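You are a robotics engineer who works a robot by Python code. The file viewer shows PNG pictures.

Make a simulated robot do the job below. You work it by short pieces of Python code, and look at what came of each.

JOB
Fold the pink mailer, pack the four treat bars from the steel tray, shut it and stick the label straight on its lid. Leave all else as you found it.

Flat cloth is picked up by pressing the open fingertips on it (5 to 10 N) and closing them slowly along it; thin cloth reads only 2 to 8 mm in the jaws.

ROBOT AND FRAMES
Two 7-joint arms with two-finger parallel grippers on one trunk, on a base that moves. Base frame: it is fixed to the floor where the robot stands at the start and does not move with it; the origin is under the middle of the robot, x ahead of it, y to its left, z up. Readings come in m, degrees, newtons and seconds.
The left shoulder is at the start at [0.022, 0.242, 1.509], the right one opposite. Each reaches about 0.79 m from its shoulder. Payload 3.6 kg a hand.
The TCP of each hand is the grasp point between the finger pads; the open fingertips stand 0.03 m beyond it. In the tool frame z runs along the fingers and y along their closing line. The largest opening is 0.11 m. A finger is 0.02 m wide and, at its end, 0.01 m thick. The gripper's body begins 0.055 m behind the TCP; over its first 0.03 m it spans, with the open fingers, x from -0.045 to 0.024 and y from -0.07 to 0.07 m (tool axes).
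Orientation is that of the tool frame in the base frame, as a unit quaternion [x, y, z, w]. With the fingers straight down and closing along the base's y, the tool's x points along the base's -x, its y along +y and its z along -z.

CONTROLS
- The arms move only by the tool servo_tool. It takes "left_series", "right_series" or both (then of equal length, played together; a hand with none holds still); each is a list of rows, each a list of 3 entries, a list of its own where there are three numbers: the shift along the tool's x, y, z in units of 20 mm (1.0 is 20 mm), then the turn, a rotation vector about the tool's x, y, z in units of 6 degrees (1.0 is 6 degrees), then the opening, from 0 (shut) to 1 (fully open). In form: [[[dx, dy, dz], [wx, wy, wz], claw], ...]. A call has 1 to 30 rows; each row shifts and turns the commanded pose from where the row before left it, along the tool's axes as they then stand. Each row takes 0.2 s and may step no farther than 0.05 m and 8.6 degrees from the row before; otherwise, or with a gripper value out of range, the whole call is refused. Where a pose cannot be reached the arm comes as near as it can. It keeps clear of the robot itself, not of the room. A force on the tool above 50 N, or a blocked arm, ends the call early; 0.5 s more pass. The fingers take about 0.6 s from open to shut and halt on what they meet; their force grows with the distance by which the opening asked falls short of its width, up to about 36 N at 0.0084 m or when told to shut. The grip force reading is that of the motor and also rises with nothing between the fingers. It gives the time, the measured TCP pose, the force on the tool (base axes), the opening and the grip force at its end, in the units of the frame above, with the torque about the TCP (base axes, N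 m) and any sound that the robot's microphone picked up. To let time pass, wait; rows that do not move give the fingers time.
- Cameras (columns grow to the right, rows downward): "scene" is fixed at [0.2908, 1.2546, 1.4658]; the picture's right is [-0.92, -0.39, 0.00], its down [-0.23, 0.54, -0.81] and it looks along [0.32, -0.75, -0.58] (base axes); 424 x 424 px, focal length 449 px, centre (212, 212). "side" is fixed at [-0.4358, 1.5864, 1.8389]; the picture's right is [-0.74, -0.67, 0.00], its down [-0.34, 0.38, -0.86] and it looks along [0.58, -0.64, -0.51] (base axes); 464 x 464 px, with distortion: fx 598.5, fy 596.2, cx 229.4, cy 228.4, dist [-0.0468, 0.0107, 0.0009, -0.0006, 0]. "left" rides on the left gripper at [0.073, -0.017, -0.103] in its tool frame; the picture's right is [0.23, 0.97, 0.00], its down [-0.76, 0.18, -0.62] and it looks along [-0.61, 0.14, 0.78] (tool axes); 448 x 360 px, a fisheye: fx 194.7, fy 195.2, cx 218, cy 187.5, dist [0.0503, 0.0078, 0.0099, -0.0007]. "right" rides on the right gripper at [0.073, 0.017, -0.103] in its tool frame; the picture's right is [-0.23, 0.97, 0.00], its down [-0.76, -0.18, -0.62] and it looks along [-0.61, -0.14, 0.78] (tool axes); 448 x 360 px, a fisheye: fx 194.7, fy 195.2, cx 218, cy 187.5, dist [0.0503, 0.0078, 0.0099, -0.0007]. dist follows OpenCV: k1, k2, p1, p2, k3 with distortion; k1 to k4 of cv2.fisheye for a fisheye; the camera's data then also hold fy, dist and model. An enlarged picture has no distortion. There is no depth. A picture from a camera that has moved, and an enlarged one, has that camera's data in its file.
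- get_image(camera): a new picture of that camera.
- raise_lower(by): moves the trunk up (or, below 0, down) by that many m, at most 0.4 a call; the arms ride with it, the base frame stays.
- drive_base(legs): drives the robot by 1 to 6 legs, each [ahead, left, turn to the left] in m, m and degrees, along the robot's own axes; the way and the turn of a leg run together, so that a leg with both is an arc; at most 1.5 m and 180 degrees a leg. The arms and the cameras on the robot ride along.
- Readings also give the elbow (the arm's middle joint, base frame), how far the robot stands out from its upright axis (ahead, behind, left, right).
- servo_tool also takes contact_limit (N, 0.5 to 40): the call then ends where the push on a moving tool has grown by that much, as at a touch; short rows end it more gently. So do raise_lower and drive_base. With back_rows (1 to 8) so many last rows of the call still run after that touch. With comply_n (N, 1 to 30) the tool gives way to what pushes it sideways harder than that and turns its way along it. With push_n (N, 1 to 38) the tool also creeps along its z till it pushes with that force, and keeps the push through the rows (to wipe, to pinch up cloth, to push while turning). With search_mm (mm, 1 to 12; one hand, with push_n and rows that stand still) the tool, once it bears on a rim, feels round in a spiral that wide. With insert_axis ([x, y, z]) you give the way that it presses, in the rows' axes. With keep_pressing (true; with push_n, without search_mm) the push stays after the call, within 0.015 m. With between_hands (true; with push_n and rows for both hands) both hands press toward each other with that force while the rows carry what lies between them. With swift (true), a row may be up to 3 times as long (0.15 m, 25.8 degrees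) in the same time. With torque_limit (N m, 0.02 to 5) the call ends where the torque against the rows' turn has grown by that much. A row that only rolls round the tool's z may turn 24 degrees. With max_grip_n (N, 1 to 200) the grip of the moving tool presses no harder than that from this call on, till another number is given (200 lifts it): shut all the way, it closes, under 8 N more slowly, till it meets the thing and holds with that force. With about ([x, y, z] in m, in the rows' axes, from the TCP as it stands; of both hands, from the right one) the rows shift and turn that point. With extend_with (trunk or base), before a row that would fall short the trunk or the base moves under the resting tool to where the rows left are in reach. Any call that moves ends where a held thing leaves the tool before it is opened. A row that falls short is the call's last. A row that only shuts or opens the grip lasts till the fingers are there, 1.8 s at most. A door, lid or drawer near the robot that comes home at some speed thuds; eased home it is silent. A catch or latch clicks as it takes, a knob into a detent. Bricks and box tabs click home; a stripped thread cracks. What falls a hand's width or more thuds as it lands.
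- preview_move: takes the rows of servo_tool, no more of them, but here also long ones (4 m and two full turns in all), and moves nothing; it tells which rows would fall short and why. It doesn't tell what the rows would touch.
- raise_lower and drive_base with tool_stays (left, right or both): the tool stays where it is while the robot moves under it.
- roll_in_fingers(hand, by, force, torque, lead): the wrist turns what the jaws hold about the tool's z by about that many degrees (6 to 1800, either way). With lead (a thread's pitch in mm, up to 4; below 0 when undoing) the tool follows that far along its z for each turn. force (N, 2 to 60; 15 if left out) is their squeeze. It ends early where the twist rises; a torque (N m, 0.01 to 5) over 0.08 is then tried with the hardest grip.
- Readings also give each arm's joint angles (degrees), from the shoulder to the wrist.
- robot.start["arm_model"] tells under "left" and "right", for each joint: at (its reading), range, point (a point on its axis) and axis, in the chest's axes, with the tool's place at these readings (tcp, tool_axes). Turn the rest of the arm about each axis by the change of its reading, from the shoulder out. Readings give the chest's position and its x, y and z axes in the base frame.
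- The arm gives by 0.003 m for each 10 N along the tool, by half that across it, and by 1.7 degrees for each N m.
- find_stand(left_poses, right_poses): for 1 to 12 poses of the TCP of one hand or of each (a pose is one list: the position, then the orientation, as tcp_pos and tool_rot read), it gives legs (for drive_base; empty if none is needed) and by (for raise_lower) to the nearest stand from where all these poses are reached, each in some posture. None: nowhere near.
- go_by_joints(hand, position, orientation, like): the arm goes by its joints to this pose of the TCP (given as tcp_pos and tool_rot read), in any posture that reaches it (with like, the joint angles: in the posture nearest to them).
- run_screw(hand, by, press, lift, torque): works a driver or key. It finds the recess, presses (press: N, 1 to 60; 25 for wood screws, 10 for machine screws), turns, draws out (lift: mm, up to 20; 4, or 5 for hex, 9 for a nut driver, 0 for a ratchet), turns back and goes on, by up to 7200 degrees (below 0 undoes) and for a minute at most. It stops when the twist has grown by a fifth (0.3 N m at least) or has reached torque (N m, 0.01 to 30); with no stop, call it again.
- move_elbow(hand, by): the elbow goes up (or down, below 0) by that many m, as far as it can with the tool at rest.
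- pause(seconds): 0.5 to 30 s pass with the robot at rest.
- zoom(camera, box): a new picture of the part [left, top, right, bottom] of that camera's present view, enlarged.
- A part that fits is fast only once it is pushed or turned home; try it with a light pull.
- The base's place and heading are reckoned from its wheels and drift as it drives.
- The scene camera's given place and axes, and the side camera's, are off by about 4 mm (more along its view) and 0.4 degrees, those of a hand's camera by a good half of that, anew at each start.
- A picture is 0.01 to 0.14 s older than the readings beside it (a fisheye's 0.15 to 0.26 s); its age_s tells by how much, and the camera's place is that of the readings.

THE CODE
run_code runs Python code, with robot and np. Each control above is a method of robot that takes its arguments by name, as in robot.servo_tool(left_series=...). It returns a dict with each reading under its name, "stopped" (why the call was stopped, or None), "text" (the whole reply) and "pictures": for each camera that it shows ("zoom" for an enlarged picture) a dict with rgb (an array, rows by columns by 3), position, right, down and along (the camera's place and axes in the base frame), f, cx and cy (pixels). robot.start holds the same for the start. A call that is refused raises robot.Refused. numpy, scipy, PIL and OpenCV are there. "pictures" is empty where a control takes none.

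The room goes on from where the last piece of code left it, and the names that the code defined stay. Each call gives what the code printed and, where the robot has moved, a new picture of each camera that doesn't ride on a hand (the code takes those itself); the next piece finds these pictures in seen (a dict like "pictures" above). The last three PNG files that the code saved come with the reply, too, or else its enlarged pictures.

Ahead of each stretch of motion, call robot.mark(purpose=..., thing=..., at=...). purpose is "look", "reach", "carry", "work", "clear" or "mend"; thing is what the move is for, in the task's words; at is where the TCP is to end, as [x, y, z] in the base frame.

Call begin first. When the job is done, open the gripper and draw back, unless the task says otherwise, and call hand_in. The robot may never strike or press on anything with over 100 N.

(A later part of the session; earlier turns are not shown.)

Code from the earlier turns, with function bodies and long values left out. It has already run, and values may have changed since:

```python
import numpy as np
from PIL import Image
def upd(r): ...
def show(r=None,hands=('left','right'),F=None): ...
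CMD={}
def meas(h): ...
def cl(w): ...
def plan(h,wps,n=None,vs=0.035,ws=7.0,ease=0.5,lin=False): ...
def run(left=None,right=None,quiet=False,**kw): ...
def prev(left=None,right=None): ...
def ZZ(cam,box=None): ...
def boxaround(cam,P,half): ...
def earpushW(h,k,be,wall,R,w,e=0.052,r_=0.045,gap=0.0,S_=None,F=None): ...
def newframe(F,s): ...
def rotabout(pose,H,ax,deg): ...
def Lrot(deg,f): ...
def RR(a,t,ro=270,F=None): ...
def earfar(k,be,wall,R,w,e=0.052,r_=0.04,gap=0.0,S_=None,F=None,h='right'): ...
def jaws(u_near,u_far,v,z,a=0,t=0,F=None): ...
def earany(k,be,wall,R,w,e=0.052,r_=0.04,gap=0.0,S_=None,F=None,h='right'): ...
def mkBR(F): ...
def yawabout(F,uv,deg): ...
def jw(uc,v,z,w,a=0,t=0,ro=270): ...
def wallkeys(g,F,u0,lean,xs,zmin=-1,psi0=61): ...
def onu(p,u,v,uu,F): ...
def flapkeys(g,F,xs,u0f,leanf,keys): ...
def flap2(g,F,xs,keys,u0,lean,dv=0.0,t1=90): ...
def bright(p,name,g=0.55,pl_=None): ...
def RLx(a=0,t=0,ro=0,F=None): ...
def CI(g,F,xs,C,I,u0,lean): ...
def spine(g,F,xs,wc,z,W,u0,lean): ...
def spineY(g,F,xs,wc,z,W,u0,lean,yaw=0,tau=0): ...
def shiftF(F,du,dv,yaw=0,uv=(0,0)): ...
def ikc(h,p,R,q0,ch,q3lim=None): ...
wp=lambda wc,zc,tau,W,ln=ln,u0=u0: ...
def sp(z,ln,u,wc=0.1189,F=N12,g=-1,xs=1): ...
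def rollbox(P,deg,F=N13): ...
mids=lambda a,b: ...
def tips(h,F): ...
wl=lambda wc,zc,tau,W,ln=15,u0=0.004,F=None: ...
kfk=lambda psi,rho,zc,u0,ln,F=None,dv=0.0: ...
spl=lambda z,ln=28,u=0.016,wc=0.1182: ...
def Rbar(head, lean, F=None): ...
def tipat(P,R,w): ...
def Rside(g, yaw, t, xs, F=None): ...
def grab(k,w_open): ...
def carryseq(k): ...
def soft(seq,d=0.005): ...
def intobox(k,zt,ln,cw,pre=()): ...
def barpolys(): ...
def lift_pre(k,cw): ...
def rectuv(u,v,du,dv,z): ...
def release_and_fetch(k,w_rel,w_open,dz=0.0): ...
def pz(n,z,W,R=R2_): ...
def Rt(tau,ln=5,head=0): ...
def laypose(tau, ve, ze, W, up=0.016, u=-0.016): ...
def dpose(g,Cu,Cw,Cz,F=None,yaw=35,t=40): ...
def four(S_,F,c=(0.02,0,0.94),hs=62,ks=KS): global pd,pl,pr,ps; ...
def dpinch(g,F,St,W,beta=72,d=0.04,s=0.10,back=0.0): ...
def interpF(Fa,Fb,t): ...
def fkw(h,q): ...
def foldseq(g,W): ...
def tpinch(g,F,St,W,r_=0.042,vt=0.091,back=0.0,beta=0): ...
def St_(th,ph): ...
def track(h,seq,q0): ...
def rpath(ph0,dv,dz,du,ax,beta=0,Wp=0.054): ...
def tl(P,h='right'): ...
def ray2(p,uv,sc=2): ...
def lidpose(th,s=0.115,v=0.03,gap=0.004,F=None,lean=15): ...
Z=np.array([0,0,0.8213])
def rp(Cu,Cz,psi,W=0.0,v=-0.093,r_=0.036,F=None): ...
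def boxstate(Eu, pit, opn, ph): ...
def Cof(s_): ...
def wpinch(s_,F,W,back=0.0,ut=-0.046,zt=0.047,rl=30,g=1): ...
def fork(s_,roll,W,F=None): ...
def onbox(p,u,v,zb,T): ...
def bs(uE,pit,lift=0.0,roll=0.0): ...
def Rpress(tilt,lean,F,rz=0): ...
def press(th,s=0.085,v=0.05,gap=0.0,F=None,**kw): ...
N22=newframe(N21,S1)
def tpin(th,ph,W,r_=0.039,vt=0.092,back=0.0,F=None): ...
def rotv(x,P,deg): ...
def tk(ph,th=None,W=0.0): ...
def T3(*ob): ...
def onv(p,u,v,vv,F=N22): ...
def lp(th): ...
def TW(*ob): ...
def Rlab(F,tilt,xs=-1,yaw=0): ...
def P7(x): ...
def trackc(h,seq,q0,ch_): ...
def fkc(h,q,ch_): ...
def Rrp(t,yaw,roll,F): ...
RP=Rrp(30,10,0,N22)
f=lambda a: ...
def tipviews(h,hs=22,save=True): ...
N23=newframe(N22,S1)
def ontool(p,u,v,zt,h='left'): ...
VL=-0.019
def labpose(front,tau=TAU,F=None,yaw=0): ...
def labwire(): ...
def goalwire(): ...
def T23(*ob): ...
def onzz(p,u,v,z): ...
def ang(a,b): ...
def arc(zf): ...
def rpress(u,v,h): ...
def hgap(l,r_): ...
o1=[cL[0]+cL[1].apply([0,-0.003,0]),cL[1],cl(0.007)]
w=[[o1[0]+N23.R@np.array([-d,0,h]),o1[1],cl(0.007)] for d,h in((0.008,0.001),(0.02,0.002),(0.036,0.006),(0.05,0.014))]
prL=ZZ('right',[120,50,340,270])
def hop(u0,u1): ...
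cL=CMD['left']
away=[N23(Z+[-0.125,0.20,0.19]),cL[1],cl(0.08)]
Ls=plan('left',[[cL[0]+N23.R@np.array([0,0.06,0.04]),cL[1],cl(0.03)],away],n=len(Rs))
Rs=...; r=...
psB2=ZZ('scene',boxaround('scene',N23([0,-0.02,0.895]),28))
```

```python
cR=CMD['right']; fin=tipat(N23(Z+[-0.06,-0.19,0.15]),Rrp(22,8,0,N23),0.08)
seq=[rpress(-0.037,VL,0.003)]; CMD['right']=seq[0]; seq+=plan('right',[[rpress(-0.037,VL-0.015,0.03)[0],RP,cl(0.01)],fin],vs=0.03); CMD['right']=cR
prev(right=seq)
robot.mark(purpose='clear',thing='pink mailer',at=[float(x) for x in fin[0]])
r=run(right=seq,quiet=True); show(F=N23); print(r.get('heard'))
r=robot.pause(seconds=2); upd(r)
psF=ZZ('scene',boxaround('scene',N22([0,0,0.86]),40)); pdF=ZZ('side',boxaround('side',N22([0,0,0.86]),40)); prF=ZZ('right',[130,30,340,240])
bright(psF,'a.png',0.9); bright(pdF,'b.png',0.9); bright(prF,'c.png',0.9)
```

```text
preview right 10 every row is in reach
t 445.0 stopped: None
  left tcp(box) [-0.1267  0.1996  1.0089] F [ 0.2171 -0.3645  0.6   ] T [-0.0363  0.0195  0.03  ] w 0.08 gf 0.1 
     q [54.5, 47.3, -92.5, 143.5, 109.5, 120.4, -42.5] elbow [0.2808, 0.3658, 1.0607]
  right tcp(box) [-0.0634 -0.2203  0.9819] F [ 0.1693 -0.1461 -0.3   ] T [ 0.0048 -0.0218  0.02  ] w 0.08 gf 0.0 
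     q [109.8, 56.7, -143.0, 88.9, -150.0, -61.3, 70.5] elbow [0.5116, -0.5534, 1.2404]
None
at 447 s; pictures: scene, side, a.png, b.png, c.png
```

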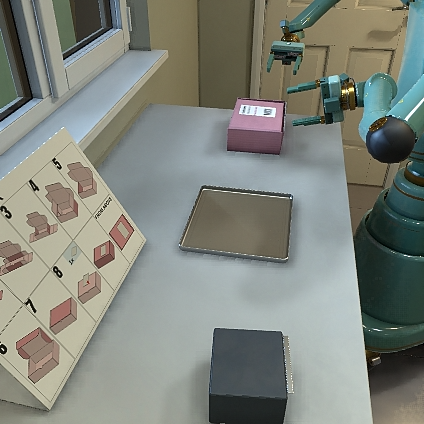

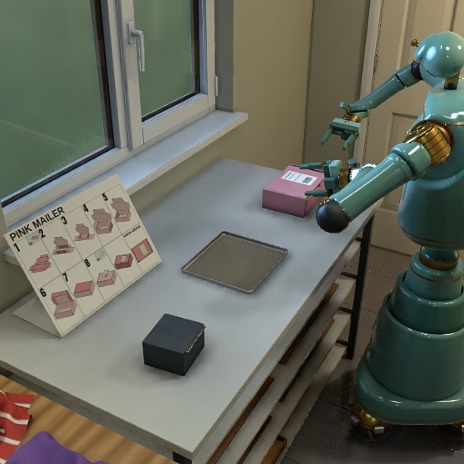

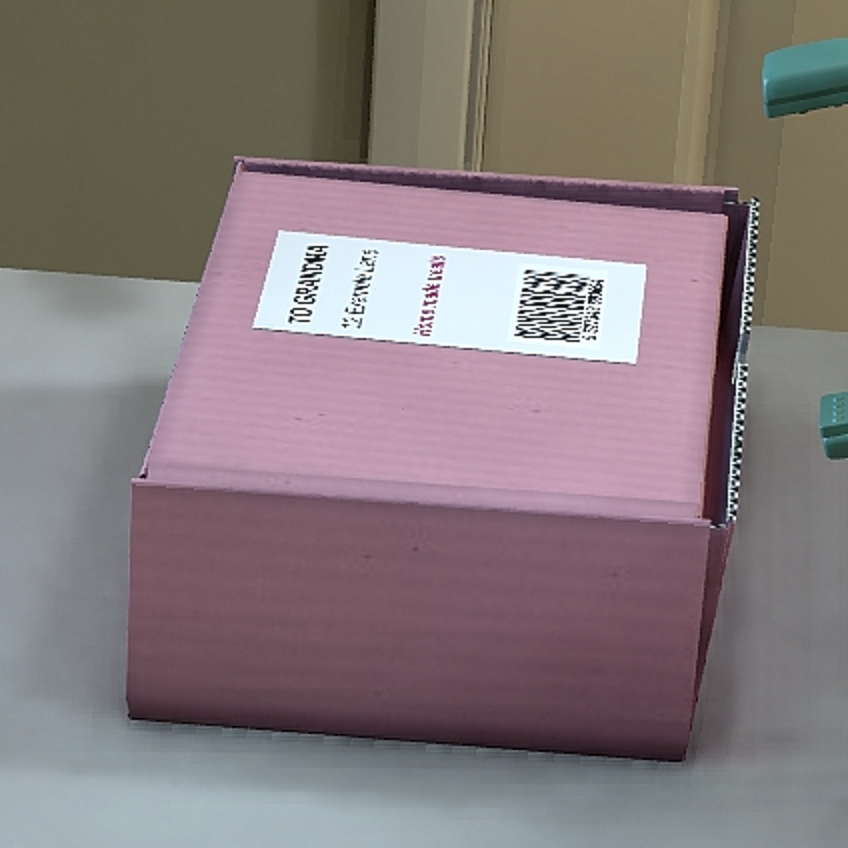

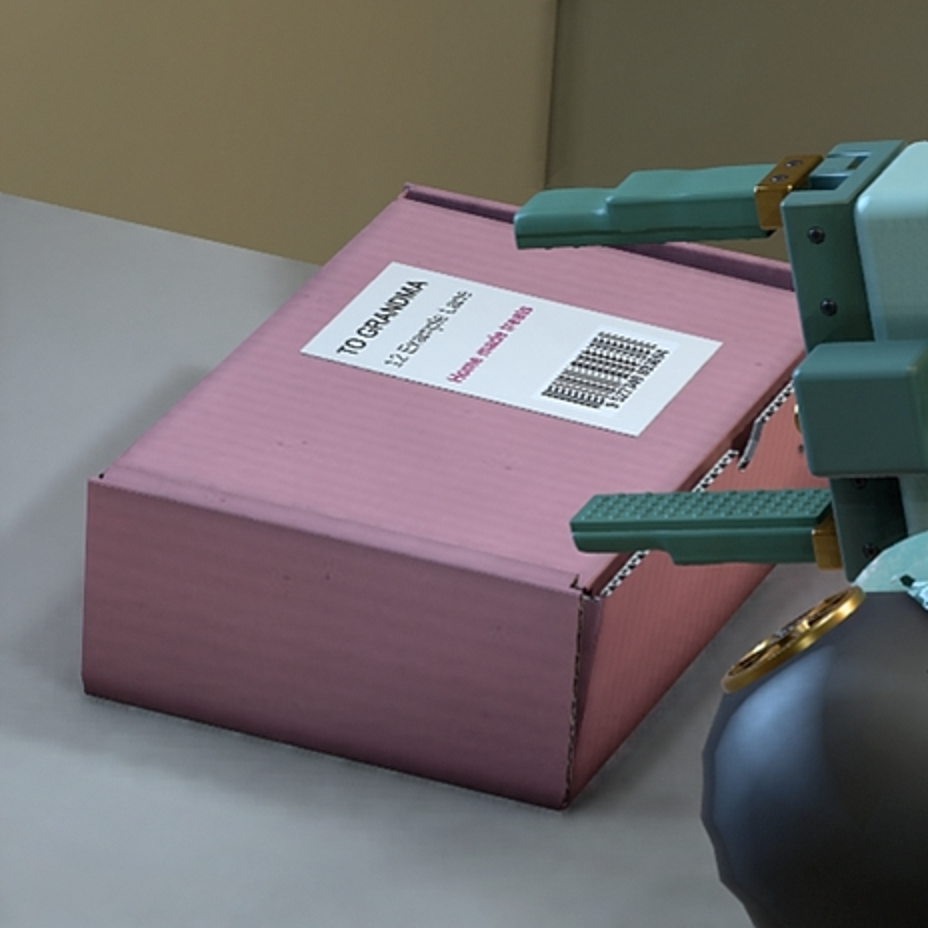

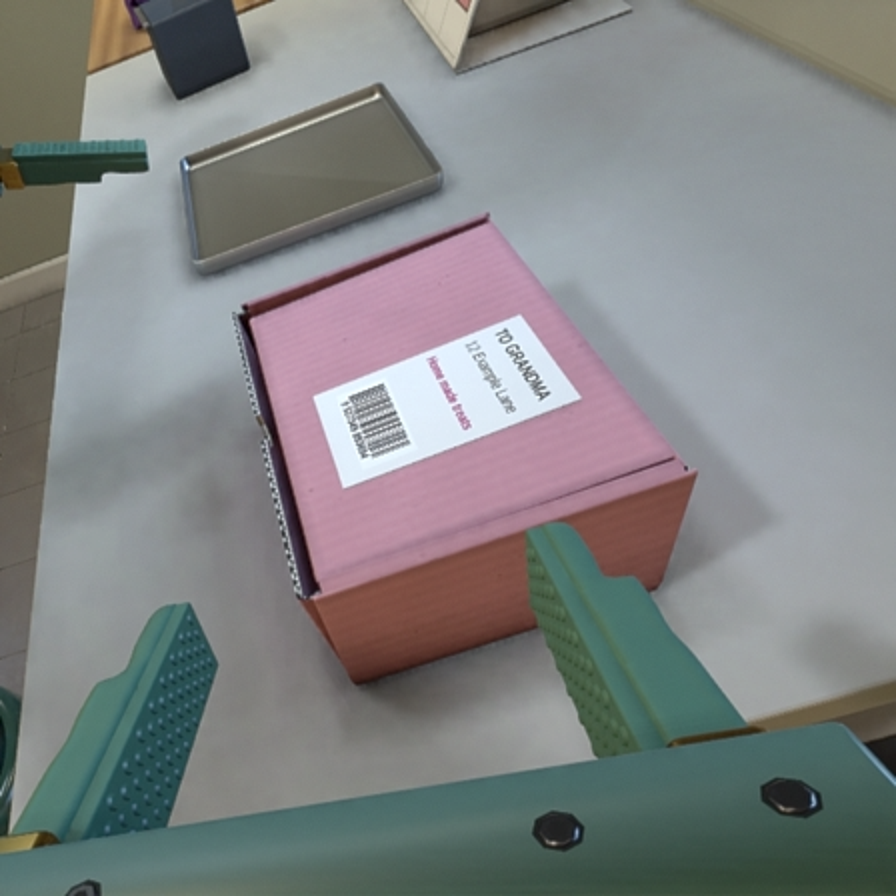

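```python
cs_={}
for n_,a_,b_,c_ in(('BR',(278,230),(391,263),(581,398)),('BL',(253,328),(300,352),(519,315)),('FL',(636,363),(638,436),(313,395)),('FR',(646,265),(723,343),(342,487))):
    cs_[n_],e_=T23((psF,*a_),(pdF,*b_),(prF,*c_)); print(n_,cs_[n_],e_)
d_=cs_['BR']+cs_['BL']-cs_['FR']-cs_['FL']; print('skew deg',np.degrees(np.arctan2(d_[1],d_[0])).round(2),'centre',np.mean(list(cs_.values()),0).round(4))
now={c:robot.get_image(camera=c)['pictures'][c]['rgb'] for c in('scene','side')}
im=Image.new('RGB',(928,888))
im.paste(Image.fromarray(robot.start['pictures']['scene']['rgb']),(0,0)); im.paste(Image.fromarray(now['scene']),(464,0))
im.paste(Image.fromarray(robot.start['pictures']['side']['rgb']),(0,424)); im.paste(Image.fromarray(now['side']),(464,424)); im.save('cmp.png')
```

```text
BR [ 0.058  -0.0587  0.0758] [0.001, 0.0009, 0.0002]
BL [0.0571 0.0165 0.0754] [0.001, 0.0006, 0.0005]
FL [-0.056   0.0152  0.072 ] [0.0007, 0.001, 0.0004]
FR [-0.0557 -0.0596  0.0721] [0.0009, 0.001, 0.0003]
skew deg 0.56 centre [ 0.0009 -0.0217  0.0738]
at 447 s; pictures: cmp.png
```

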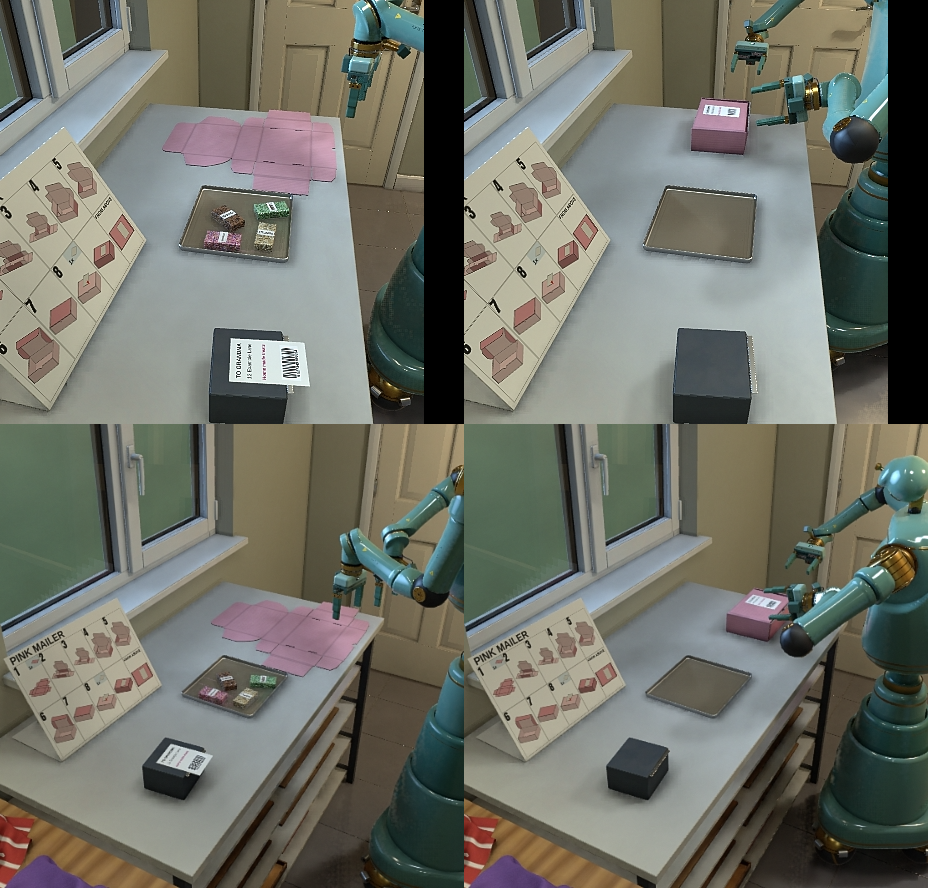

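Request:
hand_in()

```text
Handed in.
```

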